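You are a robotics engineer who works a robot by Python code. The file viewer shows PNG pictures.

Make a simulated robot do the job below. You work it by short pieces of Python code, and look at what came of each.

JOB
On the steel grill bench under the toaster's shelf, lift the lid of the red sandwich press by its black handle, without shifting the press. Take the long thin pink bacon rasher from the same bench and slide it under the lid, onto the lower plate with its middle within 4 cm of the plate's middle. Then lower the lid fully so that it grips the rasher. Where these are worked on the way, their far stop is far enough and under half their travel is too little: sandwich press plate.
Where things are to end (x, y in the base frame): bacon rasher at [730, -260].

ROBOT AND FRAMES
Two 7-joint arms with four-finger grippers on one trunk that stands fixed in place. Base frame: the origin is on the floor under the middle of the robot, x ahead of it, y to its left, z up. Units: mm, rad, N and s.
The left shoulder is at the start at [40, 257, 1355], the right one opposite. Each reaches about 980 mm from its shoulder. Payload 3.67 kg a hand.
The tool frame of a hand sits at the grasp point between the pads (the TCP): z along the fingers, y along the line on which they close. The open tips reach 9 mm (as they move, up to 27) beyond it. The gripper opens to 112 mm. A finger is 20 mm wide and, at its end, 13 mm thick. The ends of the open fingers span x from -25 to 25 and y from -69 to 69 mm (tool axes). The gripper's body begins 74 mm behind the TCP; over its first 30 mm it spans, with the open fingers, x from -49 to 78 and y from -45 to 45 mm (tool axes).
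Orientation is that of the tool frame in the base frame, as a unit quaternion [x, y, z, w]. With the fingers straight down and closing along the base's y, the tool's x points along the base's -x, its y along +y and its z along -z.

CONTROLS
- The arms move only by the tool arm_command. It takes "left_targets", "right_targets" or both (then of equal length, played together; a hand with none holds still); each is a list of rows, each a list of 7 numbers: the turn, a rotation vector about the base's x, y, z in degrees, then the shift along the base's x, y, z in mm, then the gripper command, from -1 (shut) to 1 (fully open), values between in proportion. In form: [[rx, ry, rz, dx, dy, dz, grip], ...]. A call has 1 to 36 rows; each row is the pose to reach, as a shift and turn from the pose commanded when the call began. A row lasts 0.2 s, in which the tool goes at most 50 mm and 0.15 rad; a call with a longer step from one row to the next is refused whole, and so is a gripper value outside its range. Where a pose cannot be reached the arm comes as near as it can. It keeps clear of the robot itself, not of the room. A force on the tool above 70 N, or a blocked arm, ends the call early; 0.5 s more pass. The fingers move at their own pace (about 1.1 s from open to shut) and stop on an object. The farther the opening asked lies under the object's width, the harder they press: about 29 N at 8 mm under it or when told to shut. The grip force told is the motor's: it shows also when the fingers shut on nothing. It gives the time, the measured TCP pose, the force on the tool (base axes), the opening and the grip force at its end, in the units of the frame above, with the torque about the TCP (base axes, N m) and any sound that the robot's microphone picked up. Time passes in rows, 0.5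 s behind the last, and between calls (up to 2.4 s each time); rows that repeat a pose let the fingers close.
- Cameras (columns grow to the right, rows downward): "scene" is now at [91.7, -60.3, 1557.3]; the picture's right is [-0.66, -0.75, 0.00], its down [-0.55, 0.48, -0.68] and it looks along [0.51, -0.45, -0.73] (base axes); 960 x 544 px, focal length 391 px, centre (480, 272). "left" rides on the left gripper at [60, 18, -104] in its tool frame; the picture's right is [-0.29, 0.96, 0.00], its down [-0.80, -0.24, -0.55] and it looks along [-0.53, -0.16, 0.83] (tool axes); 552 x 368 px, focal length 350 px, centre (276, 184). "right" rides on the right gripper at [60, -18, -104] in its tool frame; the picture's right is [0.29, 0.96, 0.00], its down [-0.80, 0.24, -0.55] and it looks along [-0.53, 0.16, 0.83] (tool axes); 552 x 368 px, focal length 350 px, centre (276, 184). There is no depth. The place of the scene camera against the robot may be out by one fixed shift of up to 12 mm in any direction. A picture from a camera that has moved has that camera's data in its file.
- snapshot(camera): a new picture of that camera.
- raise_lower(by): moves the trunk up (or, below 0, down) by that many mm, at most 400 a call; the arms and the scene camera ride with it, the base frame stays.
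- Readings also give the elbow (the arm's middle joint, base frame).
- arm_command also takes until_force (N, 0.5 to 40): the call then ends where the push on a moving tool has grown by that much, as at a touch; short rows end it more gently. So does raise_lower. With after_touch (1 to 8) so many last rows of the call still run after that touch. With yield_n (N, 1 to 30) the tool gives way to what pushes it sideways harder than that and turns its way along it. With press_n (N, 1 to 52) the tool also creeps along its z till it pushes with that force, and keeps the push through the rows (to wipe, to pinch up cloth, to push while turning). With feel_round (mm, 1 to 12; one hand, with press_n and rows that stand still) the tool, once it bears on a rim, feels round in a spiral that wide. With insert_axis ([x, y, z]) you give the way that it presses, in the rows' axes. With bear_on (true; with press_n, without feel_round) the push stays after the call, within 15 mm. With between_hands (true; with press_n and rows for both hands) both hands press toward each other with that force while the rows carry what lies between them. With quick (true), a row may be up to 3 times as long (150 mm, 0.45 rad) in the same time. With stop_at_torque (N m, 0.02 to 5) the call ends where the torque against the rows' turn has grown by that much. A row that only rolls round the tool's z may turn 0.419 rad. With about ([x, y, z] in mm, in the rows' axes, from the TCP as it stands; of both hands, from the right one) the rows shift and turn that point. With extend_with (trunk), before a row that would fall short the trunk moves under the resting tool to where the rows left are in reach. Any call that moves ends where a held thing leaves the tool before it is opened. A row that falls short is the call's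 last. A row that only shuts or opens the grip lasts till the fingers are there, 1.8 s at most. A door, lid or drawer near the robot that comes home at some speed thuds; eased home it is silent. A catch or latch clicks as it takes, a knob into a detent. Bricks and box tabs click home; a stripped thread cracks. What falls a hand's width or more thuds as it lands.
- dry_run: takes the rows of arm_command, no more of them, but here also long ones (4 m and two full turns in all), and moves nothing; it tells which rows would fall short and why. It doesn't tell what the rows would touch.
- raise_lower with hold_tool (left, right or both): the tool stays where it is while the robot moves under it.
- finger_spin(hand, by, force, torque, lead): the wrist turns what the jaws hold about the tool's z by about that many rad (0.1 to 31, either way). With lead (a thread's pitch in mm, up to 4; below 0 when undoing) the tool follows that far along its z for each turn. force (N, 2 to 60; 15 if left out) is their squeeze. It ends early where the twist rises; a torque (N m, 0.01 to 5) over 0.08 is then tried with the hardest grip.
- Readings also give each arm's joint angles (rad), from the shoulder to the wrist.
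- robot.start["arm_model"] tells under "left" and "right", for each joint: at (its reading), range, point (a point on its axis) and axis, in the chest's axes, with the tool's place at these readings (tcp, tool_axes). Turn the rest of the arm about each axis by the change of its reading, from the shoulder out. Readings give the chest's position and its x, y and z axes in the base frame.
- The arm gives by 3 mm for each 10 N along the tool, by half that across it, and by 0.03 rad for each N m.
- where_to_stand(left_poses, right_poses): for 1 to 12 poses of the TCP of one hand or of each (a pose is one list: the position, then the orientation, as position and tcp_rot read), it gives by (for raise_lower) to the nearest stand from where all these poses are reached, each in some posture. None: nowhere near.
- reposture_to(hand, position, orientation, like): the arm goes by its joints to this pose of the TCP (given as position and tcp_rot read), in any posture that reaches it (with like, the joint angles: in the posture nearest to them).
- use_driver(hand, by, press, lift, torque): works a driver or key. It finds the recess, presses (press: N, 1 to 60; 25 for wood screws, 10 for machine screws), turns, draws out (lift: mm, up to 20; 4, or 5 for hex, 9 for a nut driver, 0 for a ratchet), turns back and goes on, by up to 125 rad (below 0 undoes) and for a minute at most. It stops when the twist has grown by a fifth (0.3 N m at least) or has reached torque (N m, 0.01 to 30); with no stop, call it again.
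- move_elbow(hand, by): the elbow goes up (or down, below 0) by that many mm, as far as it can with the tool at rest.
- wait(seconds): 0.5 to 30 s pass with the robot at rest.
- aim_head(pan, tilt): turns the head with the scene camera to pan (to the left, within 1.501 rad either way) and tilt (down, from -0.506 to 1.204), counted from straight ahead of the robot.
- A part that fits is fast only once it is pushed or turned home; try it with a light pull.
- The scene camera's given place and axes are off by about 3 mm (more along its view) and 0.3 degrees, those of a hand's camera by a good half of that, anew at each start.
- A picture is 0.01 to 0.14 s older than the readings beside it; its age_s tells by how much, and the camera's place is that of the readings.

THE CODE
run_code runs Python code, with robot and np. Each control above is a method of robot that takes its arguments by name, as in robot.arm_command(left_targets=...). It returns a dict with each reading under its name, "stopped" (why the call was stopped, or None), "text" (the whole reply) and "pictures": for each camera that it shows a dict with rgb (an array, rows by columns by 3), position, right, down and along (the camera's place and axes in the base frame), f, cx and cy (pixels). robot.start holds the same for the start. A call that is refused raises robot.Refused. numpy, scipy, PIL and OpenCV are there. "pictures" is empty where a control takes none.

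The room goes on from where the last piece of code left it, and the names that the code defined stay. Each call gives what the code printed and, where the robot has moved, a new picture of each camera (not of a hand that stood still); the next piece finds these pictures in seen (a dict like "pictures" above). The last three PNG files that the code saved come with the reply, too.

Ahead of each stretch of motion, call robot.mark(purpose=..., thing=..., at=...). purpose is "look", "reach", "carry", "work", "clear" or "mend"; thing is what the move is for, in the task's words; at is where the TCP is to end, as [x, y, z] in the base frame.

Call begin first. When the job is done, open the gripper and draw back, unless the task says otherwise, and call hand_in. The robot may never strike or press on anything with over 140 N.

Request:
begin()

```text
The code runs in /workdir/runs/start0.
t: 0.0
left_position: [506.1, 46.4, 1395.1]
left_tcp_rot: [0.0, 1.0, 0.0, -0.001]
left_ft_force: [0.0, -0.6, 0.2]
left_ft_torque: [0.01, -0.01, -0.04]
left_grip_width: 112.2
left_grasp_force: 0.0
left_joint angles: [1.876, 0.463, -1.306, 1.602, 1.876, -1.95, 1.237]
left_elbow: [352.7, 384.3, 1459.5]
right_position: [319.2, -289.4, 1430.9]
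right_tcp_rot: [-0.001, 1.0, 0.001, -0.001]
right_ft_force: [0.2, -0.7, -0.1]
right_ft_torque: [0.02, 0.01, -0.01]
right_grip_width: 112.0
right_grasp_force: 0.1
right_joint angles: [0.082, 2.023, 0.672, 2.18, -0.742, 1.833, -2.272]
right_elbow: [51.7, -563.3, 1526.8]
trunk travel left (down, up): [-475.0, 39.0]
chest position: [5.0, -1.9, 1354.6]
chest axes: [[1.0, -0.0004, -0.0037], [0.0004, 1.0, 0.0011], [0.0037, -0.0011, 1.0]]
head pan, tilt: [-0.726, 0.815]
at 0 s; pictures: scene, right, left
```

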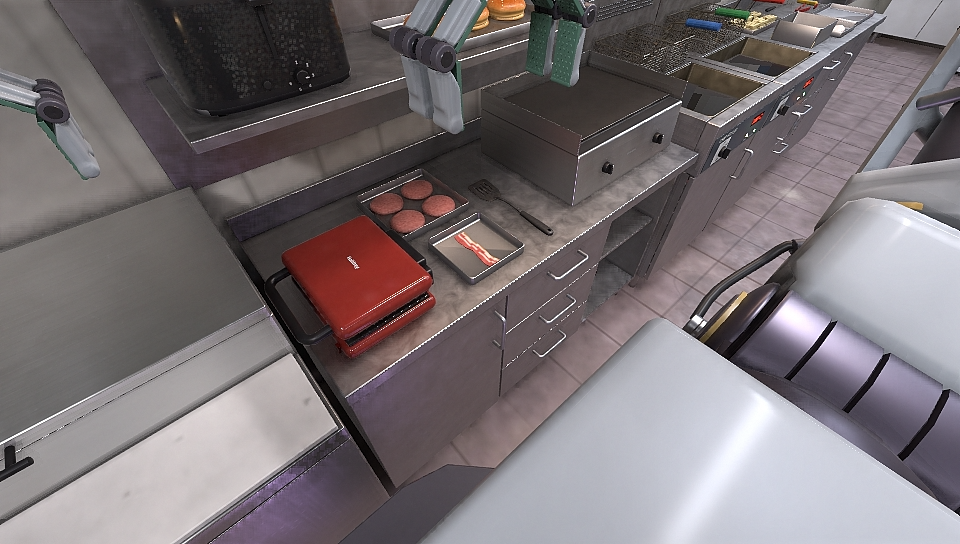

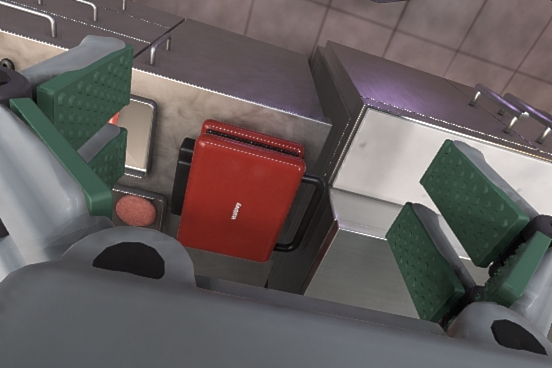

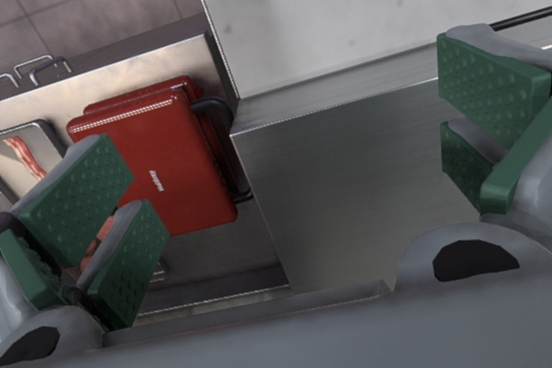

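```python
import numpy as np, json
from PIL import Image
s=robot.start
print(s.keys())
for k,v in s.items():
    if k not in('pictures','text'): print(k, v)
for c,p in s['pictures'].items():
    print(c,{k:(v if k!='rgb' else v.shape) for k,v in p.items()})
def crop(p,box,sc,name):
    im=Image.fromarray(p['rgb'] if isinstance(p,dict) else p).crop(box)
    im=im.resize((im.width*sc,im.height*sc),Image.BICUBIC); im.save(name)
P0=s['pictures']
crop(P0['scene'],(240,150,580,400),4,'a.png')
crop(P0['right'],(90,70,390,300),4,'b.png')
crop(P0['left'],(0,30,300,300),4,'c.png')
```

```text
dict_keys(['stopped', 'text', 't', 'left_position', 'left_tcp_rot', 'left_ft_force', 'left_ft_torque', 'left_grip_width', 'left_grasp_force', 'left_joint angles', 'left_elbow', 'right_position', 'right_tcp_rot', 'right_ft_force', 'right_ft_torque', 'right_grip_width', 'right_grasp_force', 'right_joint angles', 'right_elbow', 'trunk travel left (down, up)', 'chest position', 'chest axes', 'head pan, tilt', 'pictures', 'arm_model'])
stopped None
t 0.0
left_position [506.1, 46.4, 1395.1]
left_tcp_rot [0.0, 1.0, 0.0, -0.001]
left_ft_force [0.0, -0.6, 0.2]
left_ft_torque [0.01, -0.01, -0.04]
left_grip_width 112.2
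left_grasp_force 0.0
left_joint angles [1.876, 0.463, -1.306, 1.602, 1.876, -1.95, 1.237]
left_elbow [352.7, 384.3, 1459.5]
right_position [319.2, -289.4, 1430.9]
right_tcp_rot [-0.001, 1.0, 0.001, -0.001]
right_ft_force [0.2, -0.7, -0.1]
right_ft_torque [0.02, 0.01, -0.01]
right_grip_width 112.0
right_grasp_force 0.1
right_joint angles [0.082, 2.023, 0.672, 2.18, -0.742, 1.833, -2.272]
right_elbow [51.7, -563.3, 1526.8]
trunk travel left (down, up) [-475.0, 39.0]
chest position [5.0, -1.9, 1354.6]
chest axes [[1.0, -0.0004, -0.0037], [0.0004, 1.0, 0.0011], [0.0037, -0.0011, 1.0]]
head pan, tilt [-0.726, 0.815]
arm_model {'left': {'at': [1.87553, 0.46251, -1.30533, 1.60308, 1.87588, -1.94901, 1.23726], 'range': [[-1.15192, 2.96706], [-0.40143, 2.56563], [-2.56563, 2.56563], [0.03491, 2.51327], [-2.86234, 2.86234], [-2.00713, 2.00713], [-3.00197, 3.00197]], 'point': [[35.0, 182.6, 0.8], [35.0, 258.1, 0.8], [125.0, 305.2, 29.3], [345.4, 387.1, 108.4], [412.1, 288.5, 165.2], [494.4, 50.2, 266.4], [494.7, 50.1, 211.4]], 'axis': [[0.0, -1.0, 0.0011], [-0.3035, 0.0011, 0.9528], [-0.8528, -0.4464, -0.2711], [0.4044, -0.2358, -0.8837], [-0.3029, 0.8771, -0.3727], [-0.9446, -0.3282, -0.0048], [-0.0057, 0.0019, 1.0]], 'slides': [False, False, False, False, False, False, False], 'tcp': [495.6, 49.7, 44.9], 'tool_axes': [[-1.0, -0.001, -0.0057], [-0.001, 1.0, -0.0019], [0.0057, -0.0019, -1.0]]}, 'right': {'at': [0.08203, 2.02249, 0.67143, 2.17992, -0.74229, 1.83312, -2.27294], 'range': [[-1.15192, 2.96706], [-0.40143, 2.56563], [-2.56563, 2.56563], [0.03491, 2.51327], [-2.86234, 2.86234], [-2.00713, 2.00713], [-3.00197, 3.00197]], 'point': [[35.0, -179.5, 1.3], [35.0, -255.0, 1.3], [31.1, -349.8, 47.3], [45.6, -562.2, 174.7], [137.6, -486.7, 231.4], [306.6, -286.3, 302.8], [306.9, -286.3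, 247.8]], 'axis': [[0.0, -1.0, 0.0011], [-0.9963, -0.0001, -0.0856], [-0.0373, -0.8992, 0.4359], [-0.6801, 0.3425, 0.6482], [0.6218, 0.7378, 0.2626], [-0.7637, 0.6456, -0.0056], [0.0065, -0.001, -1.0]], 'slides': [False, False, False, False, False, False, False], 'tcp': [308.0, -286.5, 81.3], 'tool_axes': [[-1.0, -0.0004, -0.0065], [-0.0004, 1.0, -0.001], [0.0065, -0.001, -1.0]]}}
scene {'position': array([  91.7,  -60.3, 1557.3]), 'right': array([-0.6637, -0.748 ,  0.0016]), 'down': array([-0.5466,  0.4836, -0.6836]), 'along': array([ 0.5106, -0.4546, -0.7298]), 'f': 391.0, 'cx': 480.0, 'cy': 272.0, 'age_s': 0.073, 'rgb': (544, 960, 3)}
right {'position': array([ 259.1, -307.4, 1536.3]), 'right': array([-0.2893,  0.9572,  0.0017]), 'down': array([0.7965, 0.2398, 0.555 ]), 'along': array([ 0.5309,  0.1619, -0.8319]), 'f': 349.9, 'cx': 276.0, 'cy': 184.0, 'age_s': 0.096, 'rgb': (368, 552, 3)}
left {'position': array([ 446.1,   63.7, 1498.5]), 'right': array([ 2.883e-01,  9.576e-01, -2.000e-04]), 'down': array([ 0.7983, -0.2403,  0.5522]), 'along': array([ 0.5288, -0.1593, -0.8337]), 'f': 349.9, 'cx': 276.0, 'cy': 184.0, 'age_s': 0.094, 'rgb': (368, 552, 3)}
at 0 s; pictures: a.png, b.png, c.png
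```

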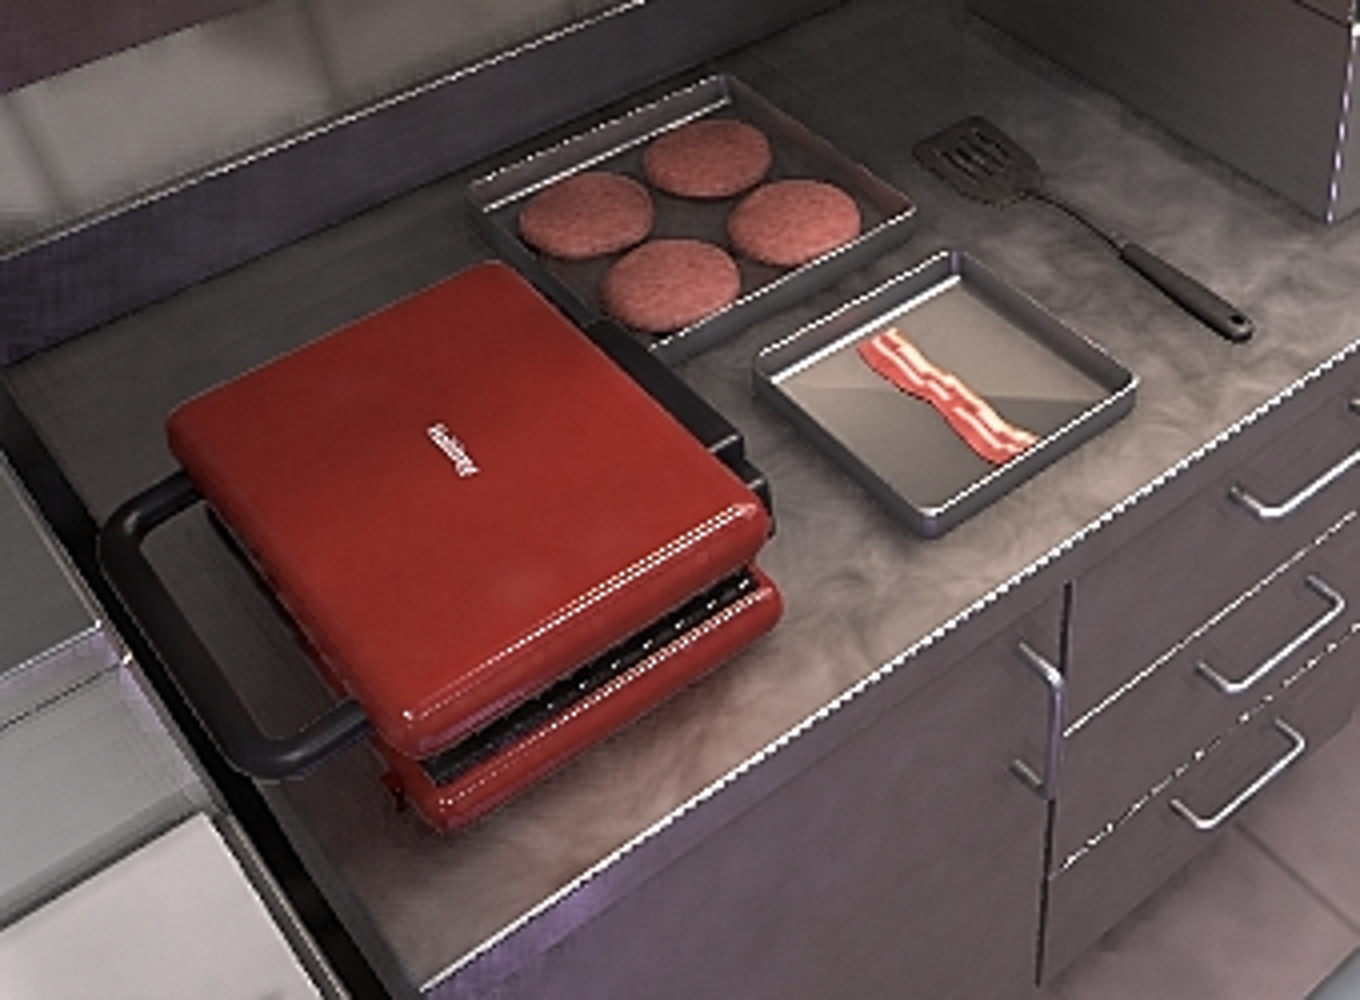

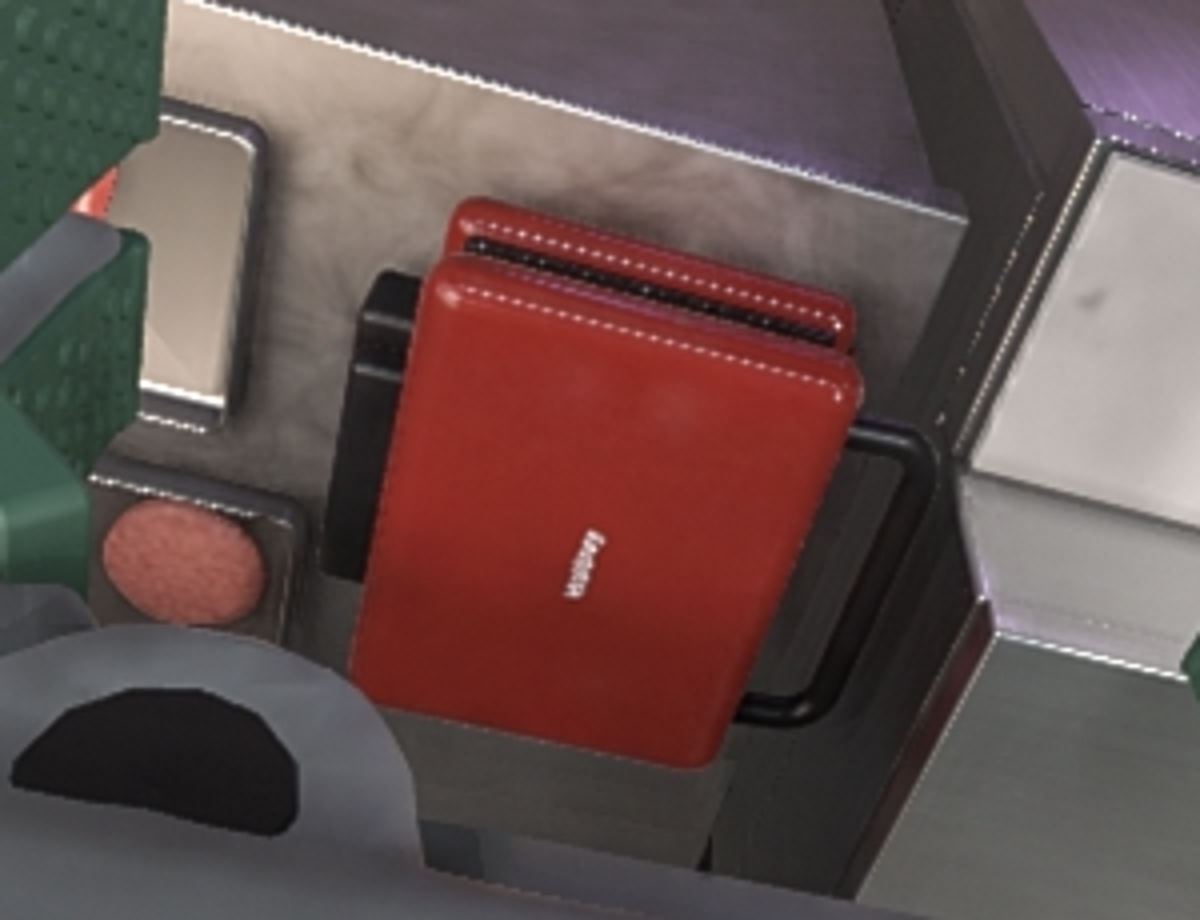

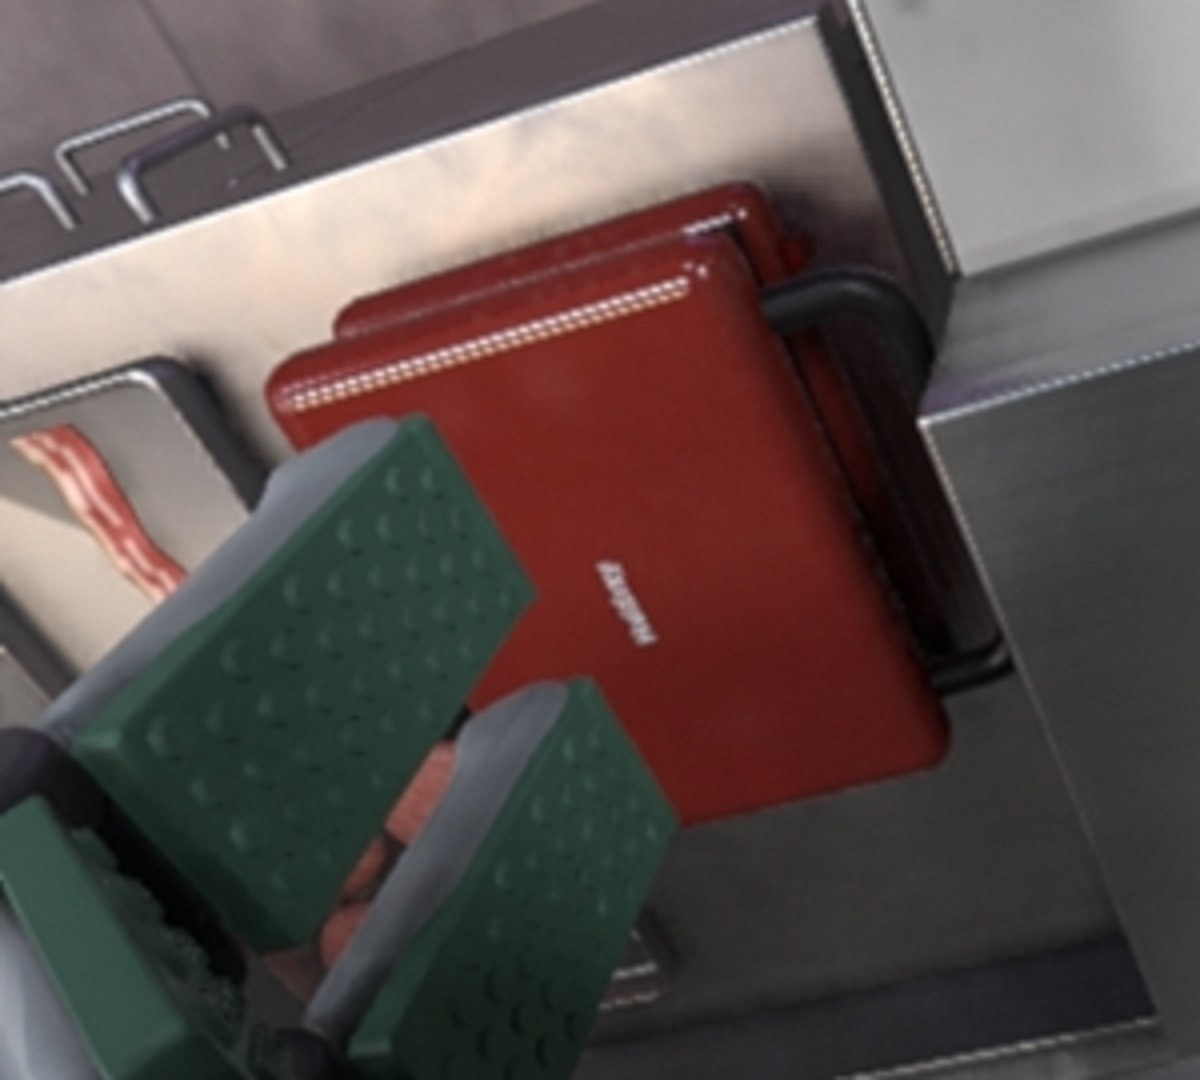

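```python
def ray(p,u,v):
    d=np.array(p['along'])+np.array(p['right'])*(u-p['cx'])/p['f']+np.array(p['down'])*(v-p['cy'])/p['f']
    return np.array(p['position'],float), d/np.linalg.norm(d)
def tri(obs):
    A=np.zeros((3,3));b=np.zeros(3)
    R=[ray(*o) for o in obs]
    for o,d in R:
        M=np.eye(3)-np.outer(d,d);A+=M;b+=M@o
    X=np.linalg.solve(A,b)
    return X.round(1),[round(float(np.linalg.norm(np.cross(X-o,d))),1) for o,d in R]
def onz(p,u,v,z):
    o,d=ray(p,u,v); return (o+d*(z-o[2])/d[2]).round(1)
def proj(p,X):
    d=np.array(X,float)-p['position']; z=d@p['along']
    return np.array([p['cx']+p['f']*(d@p['right'])/z,p['cy']+p['f']*(d@p['down'])/z])
S=lambda u,v:(P0['scene'],240+u/4,150+v/4)
R=lambda u,v:(P0['right'],90+u/4,70+v/4)
L=lambda u,v:(P0['left'],u/4,30+v/4)
print('logo',tri([S(453,449),R(585,565),L(626,603)]))
print('logo SR',tri([S(453,449),R(585,565)]),'SL',tri([S(453,449),L(626,603)]),'RL',tri([R(585,565),L(626,603)]))
print('lid front-left glint',tri([S(408,716),R(838,393),L(700,270)]))
print('lid front-right glint',tri([S(748,512),R(447,295),L(285,400)]))
print('base front-left glint',tri([S(442,802),R(838,325),L(740,213)]))
print('bench corner',tri([S(420,990),R(966,220),L(820,18)]))
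print('handle near corner',tri([S(270,762),R(920,445),L(890,300)]))
print('handle near root',tri([S(358,715),R(852,435),L(768,308)]))
print('handle far root',tri([S(190,487),R(740,708),L(935,678)]))
print('handle far corner',tri([S(118,530),R(812,708)]))
print('tray front-left corner',tri([S(928,518),R(255,125),L(160,365)]))
print('bacon near end',tri([S(1020,450),L(45,432)]))
print('neighbor corner',tri([S(100,622),R(995,632),L(922,422)]))
```

```text
logo (array([ 724.2, -253.3,  948.2]), [1.5, 1.3, 0.9])
logo SR (array([ 729.8, -253.5,  942.2]), [0.4, 0.4]) SL (array([ 722.1, -252. ,  950. ]), [0.9, 0.9]) RL (array([ 723.8, -253.7,  949.4]), [0.8, 0.8])
lid front-left glint (array([ 592.1, -154. ,  933.5]), [3.4, 2.5, 2.0])
lid front-right glint (array([ 591.8, -353. ,  935.6]), [2.8, 2.6, 1.4])
base front-left glint (array([ 590. , -151.3,  863.2]), [3.3, 2.0, 2.1])
bench corner (array([529.2, -94.5, 820.7]), [2.3, 1.9, 1.5])
handle near corner (array([634.9, -92.5, 900.5]), [3.1, 4.0, 1.3])
handle near root (array([ 618.3, -137.1,  923.6]), [3.3, 2.9, 2.1])
handle far root (array([ 822.6, -137.7,  922.8]), [2.8, 1.8, 1.6])
handle far corner (array([818.9, -93.9, 917.5]), [1.2, 1.2])
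tray front-left corner (array([ 579.8, -470.9,  846.1]), [3.0, 2.9, 1.2])
bacon near end (array([ 597.3, -562.3,  833.5]), [0.4, 0.4])
neighbor corner (array([ 643. ,  -64.2, 1031. ]), [2.8, 1.9, 1.5])
at 0 s; pictures: none, as the robot has not moved
```

```python
def avg(cam,n=4):
    ps=[robot.snapshot(camera=cam) for i in range(n)]
    p=dict(ps[-1]['pictures'][cam]); p['rgb']=np.mean([q['pictures'][cam]['rgb'].astype(float) for q in ps],0).round().astype(np.uint8); return p
A0={c:avg(c) for c in ('scene','right','left')}
for c in A0: print(c,A0[c]['position'],A0[c]['along'])
def gam(im,g=0.6): return (255*(im/255.)**g).astype(np.uint8)
crop(gam(A0['scene']['rgb']),(250,200,450,375),6,'a.png')
crop(gam(A0['right']['rgb']),(150,100,350,280),6,'b.png')
crop(gam(A0['scene']['rgb']),(100,0,620,260),3,'c.png')
```

```text
scene [  91.7  -60.3 1557.3] [ 0.5106 -0.4546 -0.7298]
right [ 259.1 -307.4 1536.3] [ 0.5309  0.1619 -0.8319]
left [ 446.1   63.7 1498.5] [ 0.5288 -0.1593 -0.8337]
at 0 s; pictures: a.png, b.png, c.png
```

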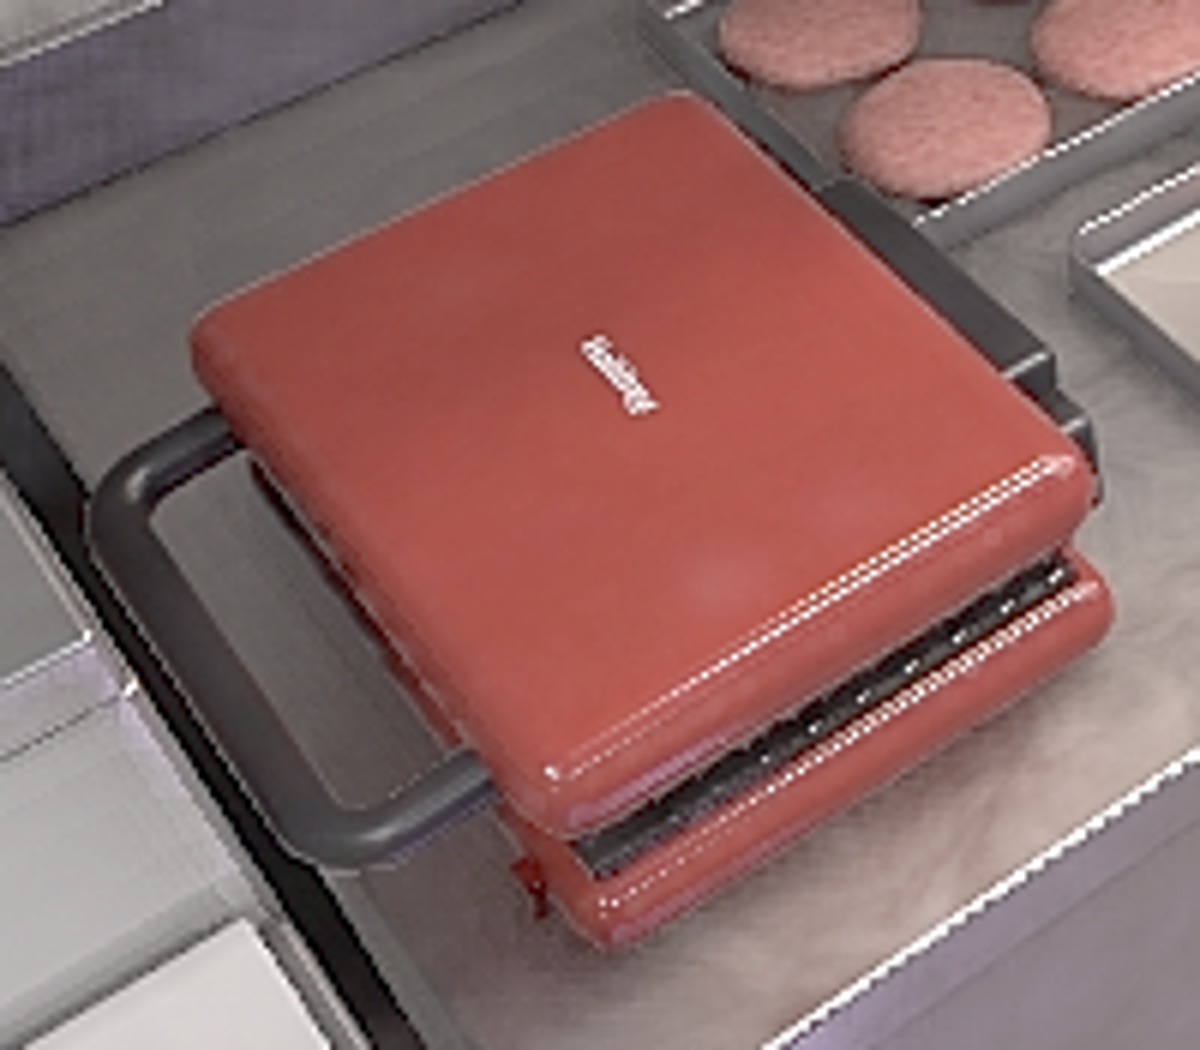

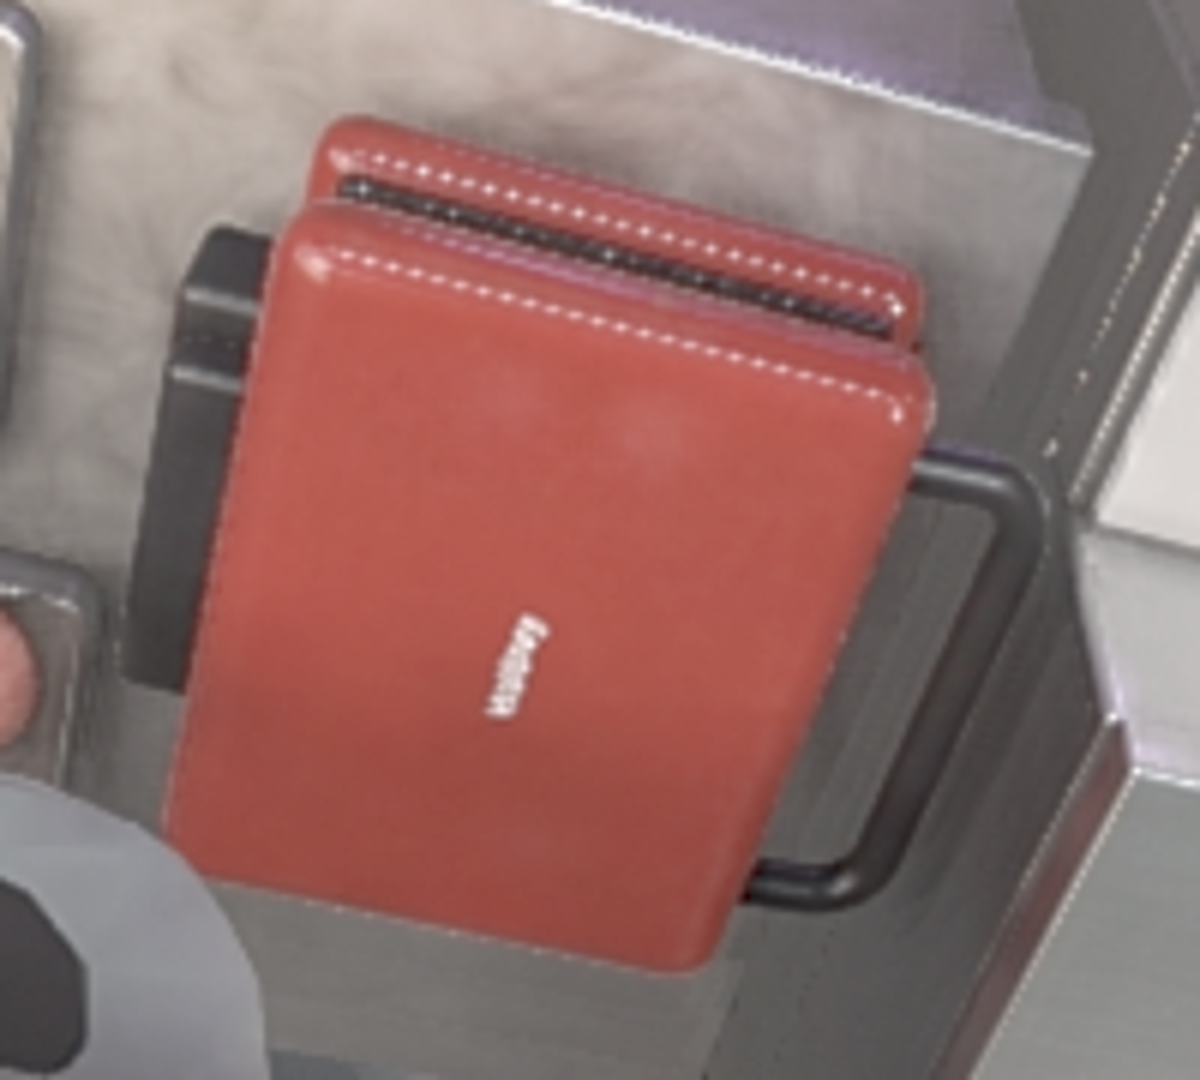

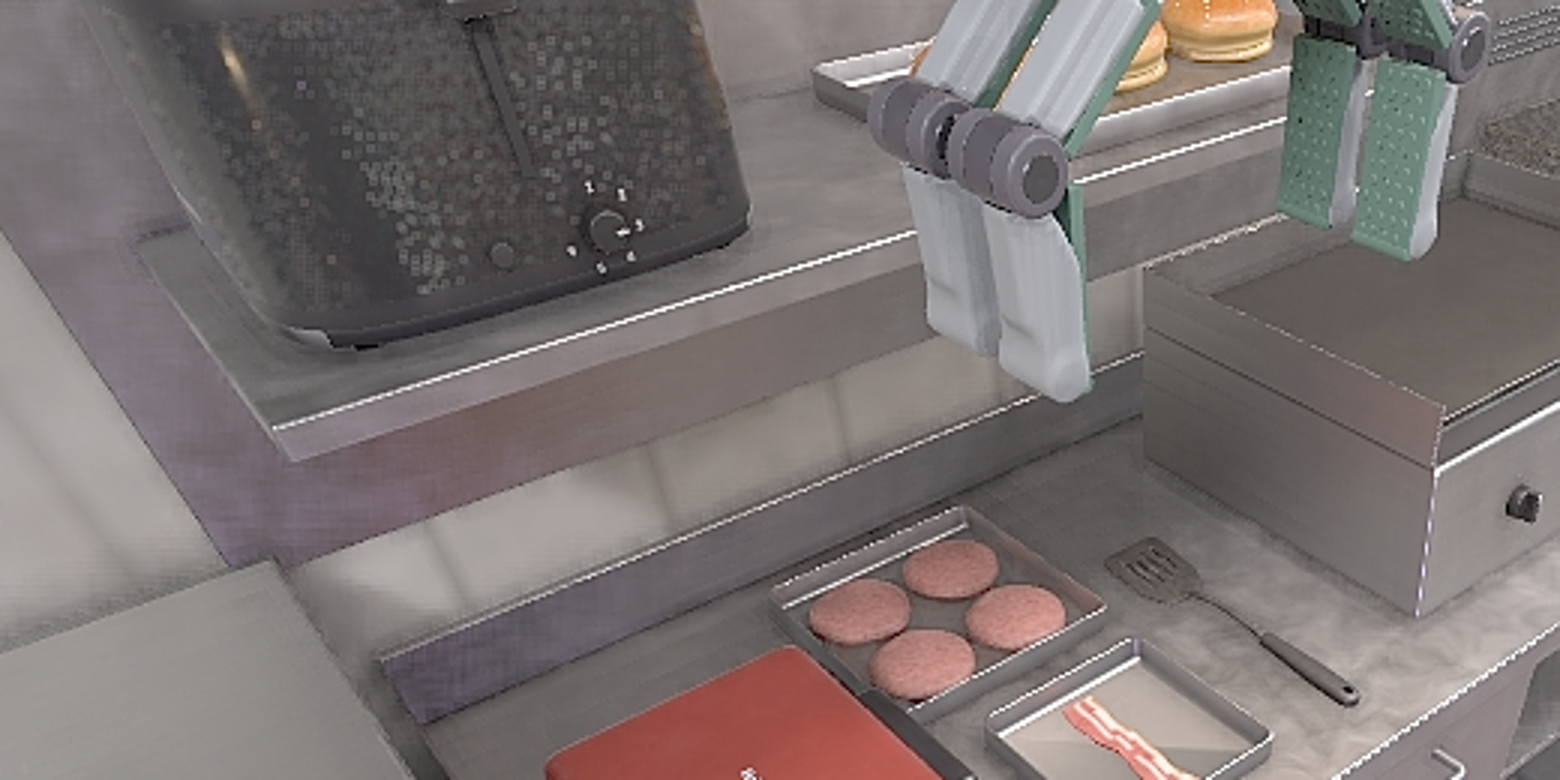

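```python
S2=lambda u,v:(A0['scene'],250+u/6,200+v/6)
R2=lambda u,v:(A0['right'],150+u/6,100+v/6)
print('hinge upper near corner',tri([S2(1050,355),R2(172,372)]))
print('hinge lower near corner',tri([S2(1085,422),R2(187,295)]))
print('hinge upper far corner',tri([S2(850,177),R2(125,678)]))
print('plate near-left top',tri([S2(580,850),R2(888,335)]))
print('plate near-right',tri([S2(1075,575),R2(340,182)]))
print('board corner',tri([S2(245,920),R2(1090,527),L(958,275)]))
print('neigh top corner',tri([S2(88,633),R2(1135,768),L(922,422)]))
print('neigh 2',tri([S2(128,690),R2(1115,718)]))
crop(gam(A0['scene']['rgb']),(180,280,420,520),5,'a.png')
crop(gam(A0['right']['rgb']),(280,20,480,220),6,'b.png')
crop(gam(A0['scene']['rgb']),(415,200,540,295),10,'c.png')
```

```text
hinge upper near corner (array([ 663.2, -394.5,  909.2]), [1.7, 1.7])
hinge lower near corner (array([ 649.7, -398. ,  879.2]), [1.7, 1.7])
hinge upper far corner (array([ 798.4, -391.5,  914.8]), [1.0, 1.0])
plate near-left top (array([ 600.9, -152.4,  874.3]), [3.1, 3.1])
plate near-right (array([ 600.6, -355.4,  862. ]), [1.1, 1.1])
board corner (array([638.3, -59.2, 895. ]), [5.0, 4.5, 3.4])
neigh top corner (array([ 642.4,  -63.8, 1031.8]), [2.9, 1.8, 1.5])
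neigh 2 (array([653.4, -62.1, 994. ]), [0.6, 0.6])
at 0 s; pictures: a.png, b.png, c.png
```

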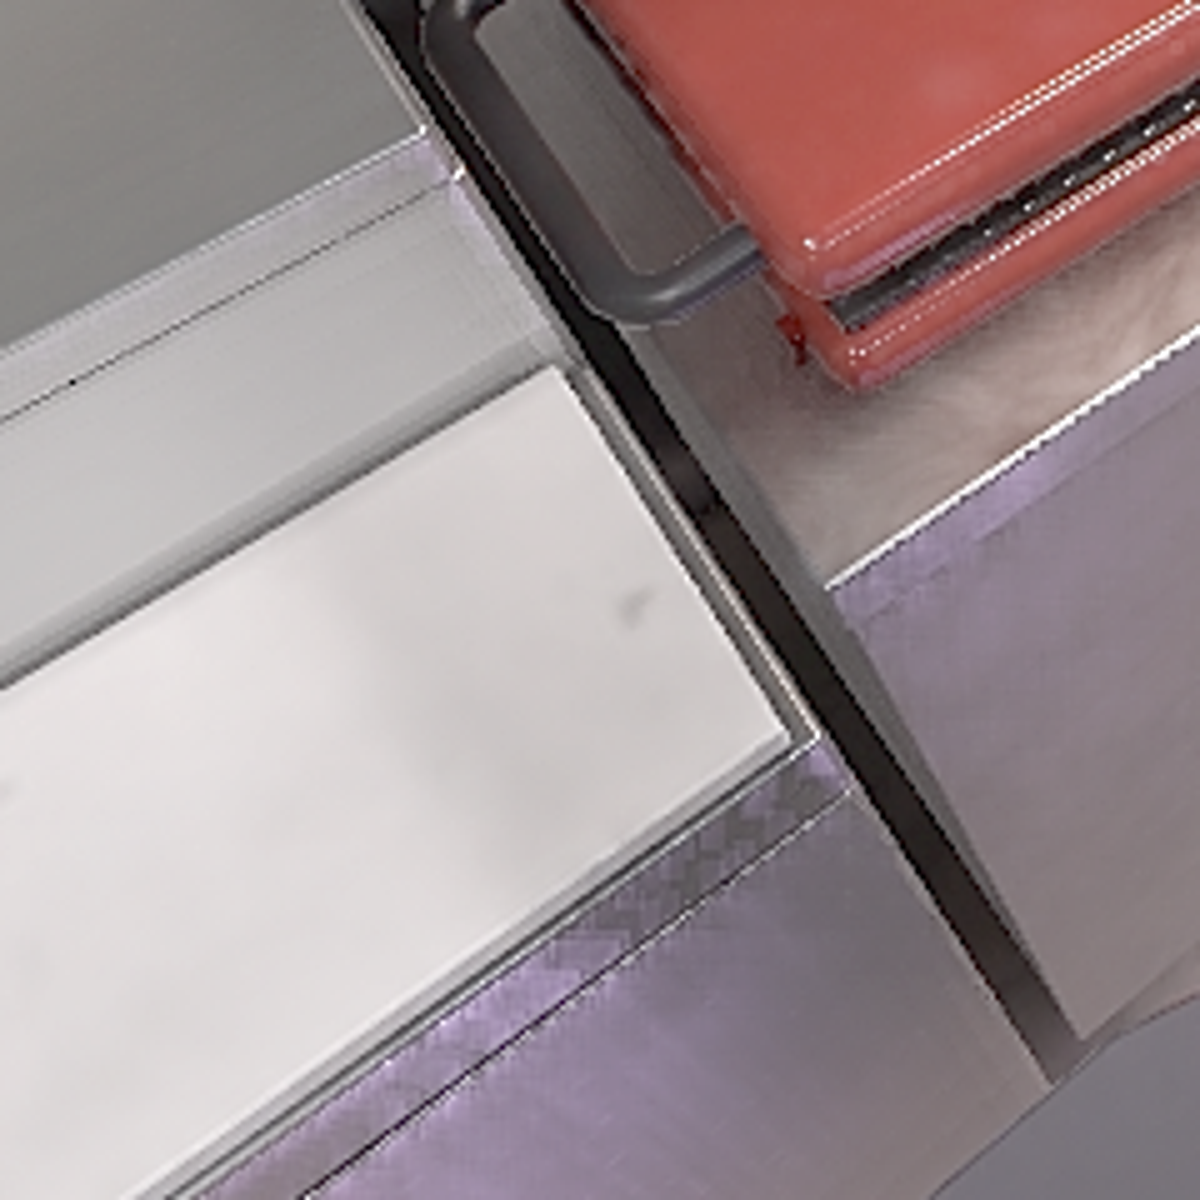

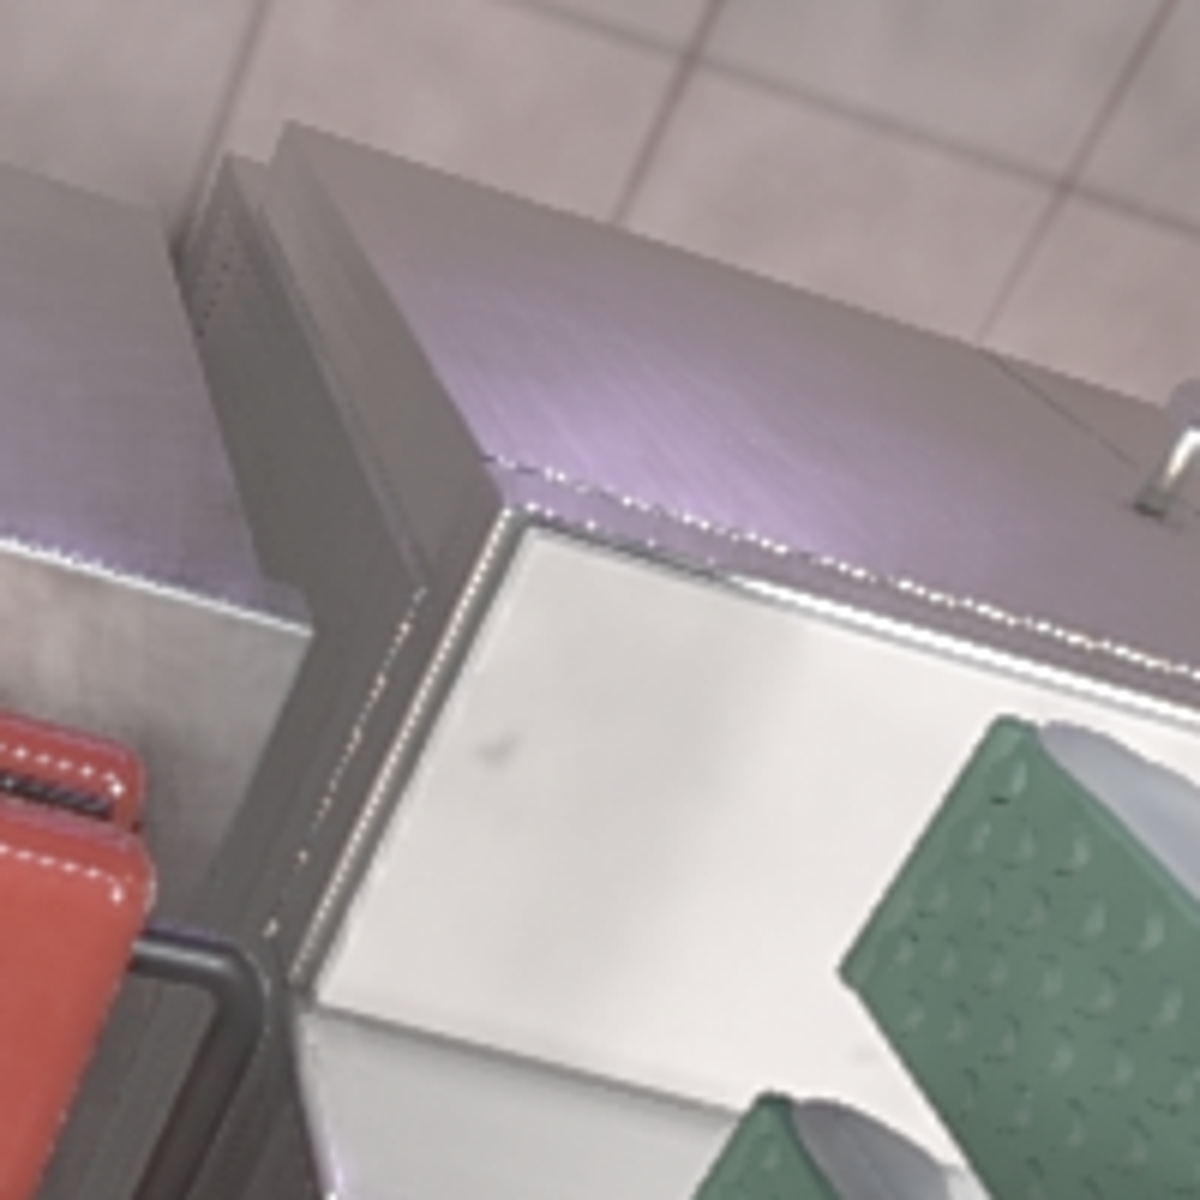

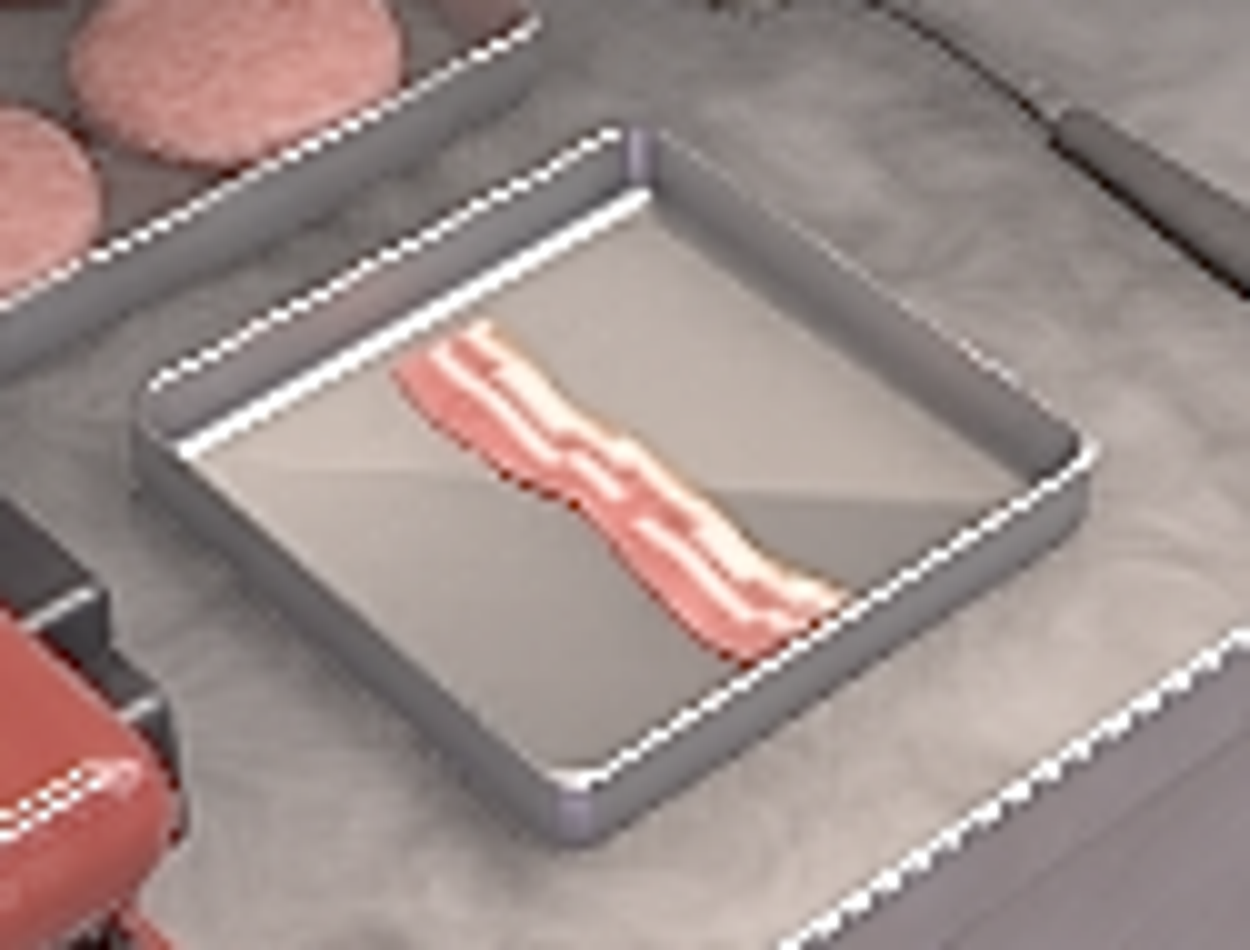

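```python
from scipy.optimize import least_squares
from scipy.spatial.transform import Rotation as Ro
S3=lambda u,v:(A0['scene'],180+u/5,280+v/5)
R3=lambda u,v:(A0['right'],280+u/6,20+v/6)
S4=lambda u,v:(A0['scene'],415+u/10,200+v/10)
S5=lambda u,v:(A0['scene'],100+u/3,v/3)
pts={
'logo':[S2(619,375),R2(517,665),L(626,603)],
'logo_a':[S2(594,343),R2(501,714),L(644,640)],
'logo_b':[S2(645,409),R2(535,620),L(607,565)],
'stain':[S3(632,607),R3(497,748),L(908,2)],
'bench corner':[S3(826,588),R3(314,632),L(819,18)],
'board far':[S3(555,366),R3(318,1005),L(960,274)],
'board near':[S3(788,738),R3(535,533)],
'unit near top':[S3(819,738),R3(508,510)],
'unit near seam':[S3(849,792),R3(482,457)],
'unit bottom':[S3(1055,1085),R3(290,120)],
'top corner':[S2(88,633),R2(1135,768),L(922,422)],
'hinge up':[S2(1052,355),R2(170,372)],
'hinge low':[S2(1087,422),R2(185,295)],
'hinge far':[S2(850,177),R2(125,678)],
}
def camadj(p,x):
    q=dict(p); Rr=Ro.from_rotvec(x[3:6]).as_matrix()
    q['position']=np.array(p['position'])+x[:3]
    for k in('right','down','along'): q[k]=Rr@np.array(p[k])
    return q
def which(p):
    return 0 if p['f']>380 else (1 if p['position'][1]<0 else 2)
X0=np.array([tri(v)[0] for v in pts.values()])
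def res(x):
    r=[]
    for i,v in enumerate(pts.values()):
        X=x[18+3*i:21+3*i]
        for p,u,w in v:
            c=which(p); r+=list((proj(camadj(p,x[6*c:6*c+6]),X)-[u,w])/0.4)
    r+=list(x[0:3]/7)+list(x[3:6]/0.004)+list(x[6:9]/1.5)+list(x[9:12]/0.0025)+list(x[12:15]/1.5)+list(x[15:18]/0.0025)
    return np.array(r)
o=least_squares(res,np.r_[np.zeros(18),X0.ravel()],x_scale='jac')
print(o.x[:18].reshape(3,6).round(4),o.cost)
for i,k in enumerate(pts): print(k,o.x[18+3*i:21+3*i].round(1))
adj=o.x[:18].reshape(3,6)
def AD(t): return (camadj(t[0],adj[which(t[0])]),t[1],t[2])
def T(*obs): return tri([AD(t) for t in obs])
def Z(t,z): return onz(*AD(t),z)
print('tray FL top',T(S4(570,780),R(255,125),L(150,372)))
for n,t in dict(FL=S4(570,780),FR=S4(1095,448),BR=S4(638,125),BL=S4(138,400)).items(): print('tray top',n,Z(t,845))
for n,t in dict(b1=S4(392,372),b2=S4(486,322),b3=S4(742,662),b4=S4(848,598),m1=S4(580,510),m2=S4(632,440)).items(): print('bacon',n,Z(t,825))
print('bacon L',Z(L(12,440),825),Z(L(72,424),825))
print('bench back corner',Z(S5(425,722),820),'grill front corner',Z(S5(1418,615),820),'grill back',Z(S5(1143,458),820))
def onax(t,ax,val):
    o_,d=ray(*AD(t)); return (o_+d*(val-o_[ax])/d[ax]).round(1)
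print('shelf corner if y=-95',onax(S5(275,430),1,-95),onax(S5(135,245),1,-95))
for y in(-95,-110,-125): print(y,onax(S5(275,430),1,y),onax(S5(295,460),1,y),onax(S5(135,245),1,y))
```

```text
[[ 1.7193e+01  1.4180e-01  8.0131e+00 -1.2100e-02  1.7800e-02  6.3000e-03]
 [-1.7937e+00  9.8200e-02 -1.7381e+00  4.3000e-03 -5.4000e-03 -9.0000e-04]
 [ 1.0041e+00 -1.0470e-01  1.3702e+00 -1.2000e-03 -9.0000e-04  0.0000e+00]] 79.00553917643087
logo [ 723.  -252.5  953.9]
logo_a [ 743.8 -253.3  955.1]
logo_b [ 701.7 -251.   954.1]
stain [523.8 -40.6 903.6]
bench corner [528.2 -95.8 831.4]
board far [635.4 -59.6 903.7]
board near [450.9 -59.1 896.6]
unit near top [449.1 -67.  886.6]
unit near seam [448.1 -66.3 839.8]
unit bottom [437.8 -80.5 414.1]
top corner [ 641.4  -64.4 1037.9]
hinge up [ 652.  -389.2  931.2]
hinge low [ 637.8 -392.3  903.8]
hinge far [ 788.8 -387.1  929.5]
tray FL top (array([ 577.1, -465.8,  865.9]), [6.6, 7.3, 3.5])
tray top FL [ 598.  -483.8  845. ]
tray top FR [ 598.5 -670.1  845. ]
tray top BR [ 781.2 -665.9  845. ]
tray top BL [ 778.5 -483.9  845. ]
bacon b1 [ 761.  -557.1  825. ]
bacon b2 [ 760.4 -590.9  825. ]
bacon b3 [ 614.2 -557.   825. ]
bacon b4 [ 613.6 -594.4  825. ]
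bacon m1 [ 684.9 -561.5  825. ]
bacon m2 [ 696.8 -590.6  825. ]
bacon L [ 600. -593.  825.] [ 601.4 -555.8  825. ]
bench back corner [1128.1 -102.9  820. ] grill front corner [ 645.9 -936.9  820. ] grill back [1058.9 -919.4  820. ]
shelf corner if y=-95 [ 778.2  -95.  1264.5] [1131.1  -95.  1243.2]
-95 [ 778.2  -95.  1264.5] [ 755.6  -95.  1258.6] [1131.1  -95.  1243.2]
-110 [1066.4 -110.  1135.1] [1034.  -110.  1126.6] [1571.2 -110.  1104.5]
-125 [1354.6 -125.  1005.6] [1312.4 -125.   994.6] [2011.2 -125.   965.8]
at 0 s; pictures: none, as the robot has not moved
```

```python
pts.pop('unit bottom')
X0=np.array([tri(v)[0] for v in pts.values()])
o=least_squares(res,np.r_[np.zeros(18),X0.ravel()],x_scale='jac',loss='soft_l1')
print(o.x[:18].reshape(3,6).round(4),o.cost)
adj=o.x[:18].reshape(3,6)
for i,k in enumerate(pts): print(k,o.x[18+3*i:21+3*i].round(1),T(*pts[k])[1])
print('tray FL top',T(S4(570,780),R(255,125),L(150,372)))
for n,t in dict(FL=S4(570,780),FR=S4(1095,448),BR=S4(638,125),BL=S4(138,400)).items(): print('tray top',n,Z(t,845))
for n,t in dict(b1=S4(392,372),b2=S4(486,322),b3=S4(742,662),b4=S4(848,598),m1=S4(580,510),m2=S4(632,440)).items(): print('bacon',n,Z(t,825))
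print('bacon L',Z(L(12,440),825),Z(L(72,424),825))
print('bench back corner',Z(S5(425,722),820),'grill front corner',Z(S5(1418,615),820),'grill back',Z(S5(1143,458),820))
for y in(-90,-95,-100): print(y,onax(S5(275,430),1,y),onax(S5(295,460),1,y),onax(S5(135,245),1,y))
crop(gam(A0['left']['rgb']),(130,50,290,230),6,'a.png')
crop(gam(A0['left']['rgb']),(0,100,100,200),8,'b.png')
```

```text
[[ 4.3896e+00 -4.8738e+00 -7.7038e+00 -3.6000e-03 -2.4000e-03  4.9000e-03]
 [-5.8230e-01  1.5840e-01  1.2420e-01  7.0000e-04  1.2000e-03 -1.1000e-03]
 [ 3.8410e-01  2.6200e-02  1.1450e-01  4.0000e-04 -1.0000e-04  2.0000e-04]] 13.15458536100698
logo [ 724.3 -254.   947.3] [0.3, 0.4, 0.3]
logo_a [ 745.3 -254.9  948.5] [0.8, 0.8, 0.3]
logo_b [ 702.9 -252.5  947.4] [0.3, 0.4, 0.2]
stain [523.3 -40.5 897.8] [0.8, 1.0, 0.8]
bench corner [527.6 -95.5 825.8] [1.7, 0.6, 1.3]
board far [635.7 -59.7 897.3] [0.8, 1.7, 0.9]
board near [449.8 -59.  890.7] [0.2, 0.2]
unit near top [448.2 -66.9 880.5] [0.1, 0.1]
unit near seam [447.3 -66.1 834.2] [0.5, 0.5]
top corner [ 642.2  -65.  1031.3] [0.7, 0.5, 0.5]
hinge up [ 658.5 -393.4  916. ] [0.6, 0.6]
hinge low [ 644.5 -396.7  887.5] [0.5, 0.5]
hinge far [ 793.5 -390.3  919.8] [0.2, 0.2]
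tray FL top (array([ 577.7, -468.6,  857. ]), [5.3, 7.0, 2.5])
tray top FL [ 592.6 -477.9  845. ]
tray top FR [ 591.7 -660.4  845. ]
tray top BR [ 775.2 -659.7  845. ]
tray top BL [ 774.2 -480.4  845. ]
bacon b1 [ 756.3 -552.3  825. ]
bacon b2 [ 755.4 -585.5  825. ]
bacon b3 [ 608.9 -550.   825. ]
bacon b4 [ 607.9 -586.7  825. ]
bacon m1 [ 679.7 -555.5  825. ]
bacon m2 [ 691.4 -584.3  825. ]
bacon L [ 598.4 -589.4  825. ] [ 599.7 -552.5  825. ]
bench back corner [1136.8 -103.3  820. ] grill front corner [ 637.8 -922.   820. ] grill back [1055.  -915.1  820. ]
-90 [ 599.9  -90.  1335.1] [ 584.3  -90.  1329.8] [ 855.5  -90.  1326.9]
-95 [ 701.4  -95.  1291.9] [ 682.7  -95.  1285.5] [1008.4  -95.  1282. ]
-100 [ 802.8 -100.  1248.7] [ 781.  -100.  1241.3] [1161.3 -100.  1237.1]
at 0 s; pictures: a.png, b.png
```

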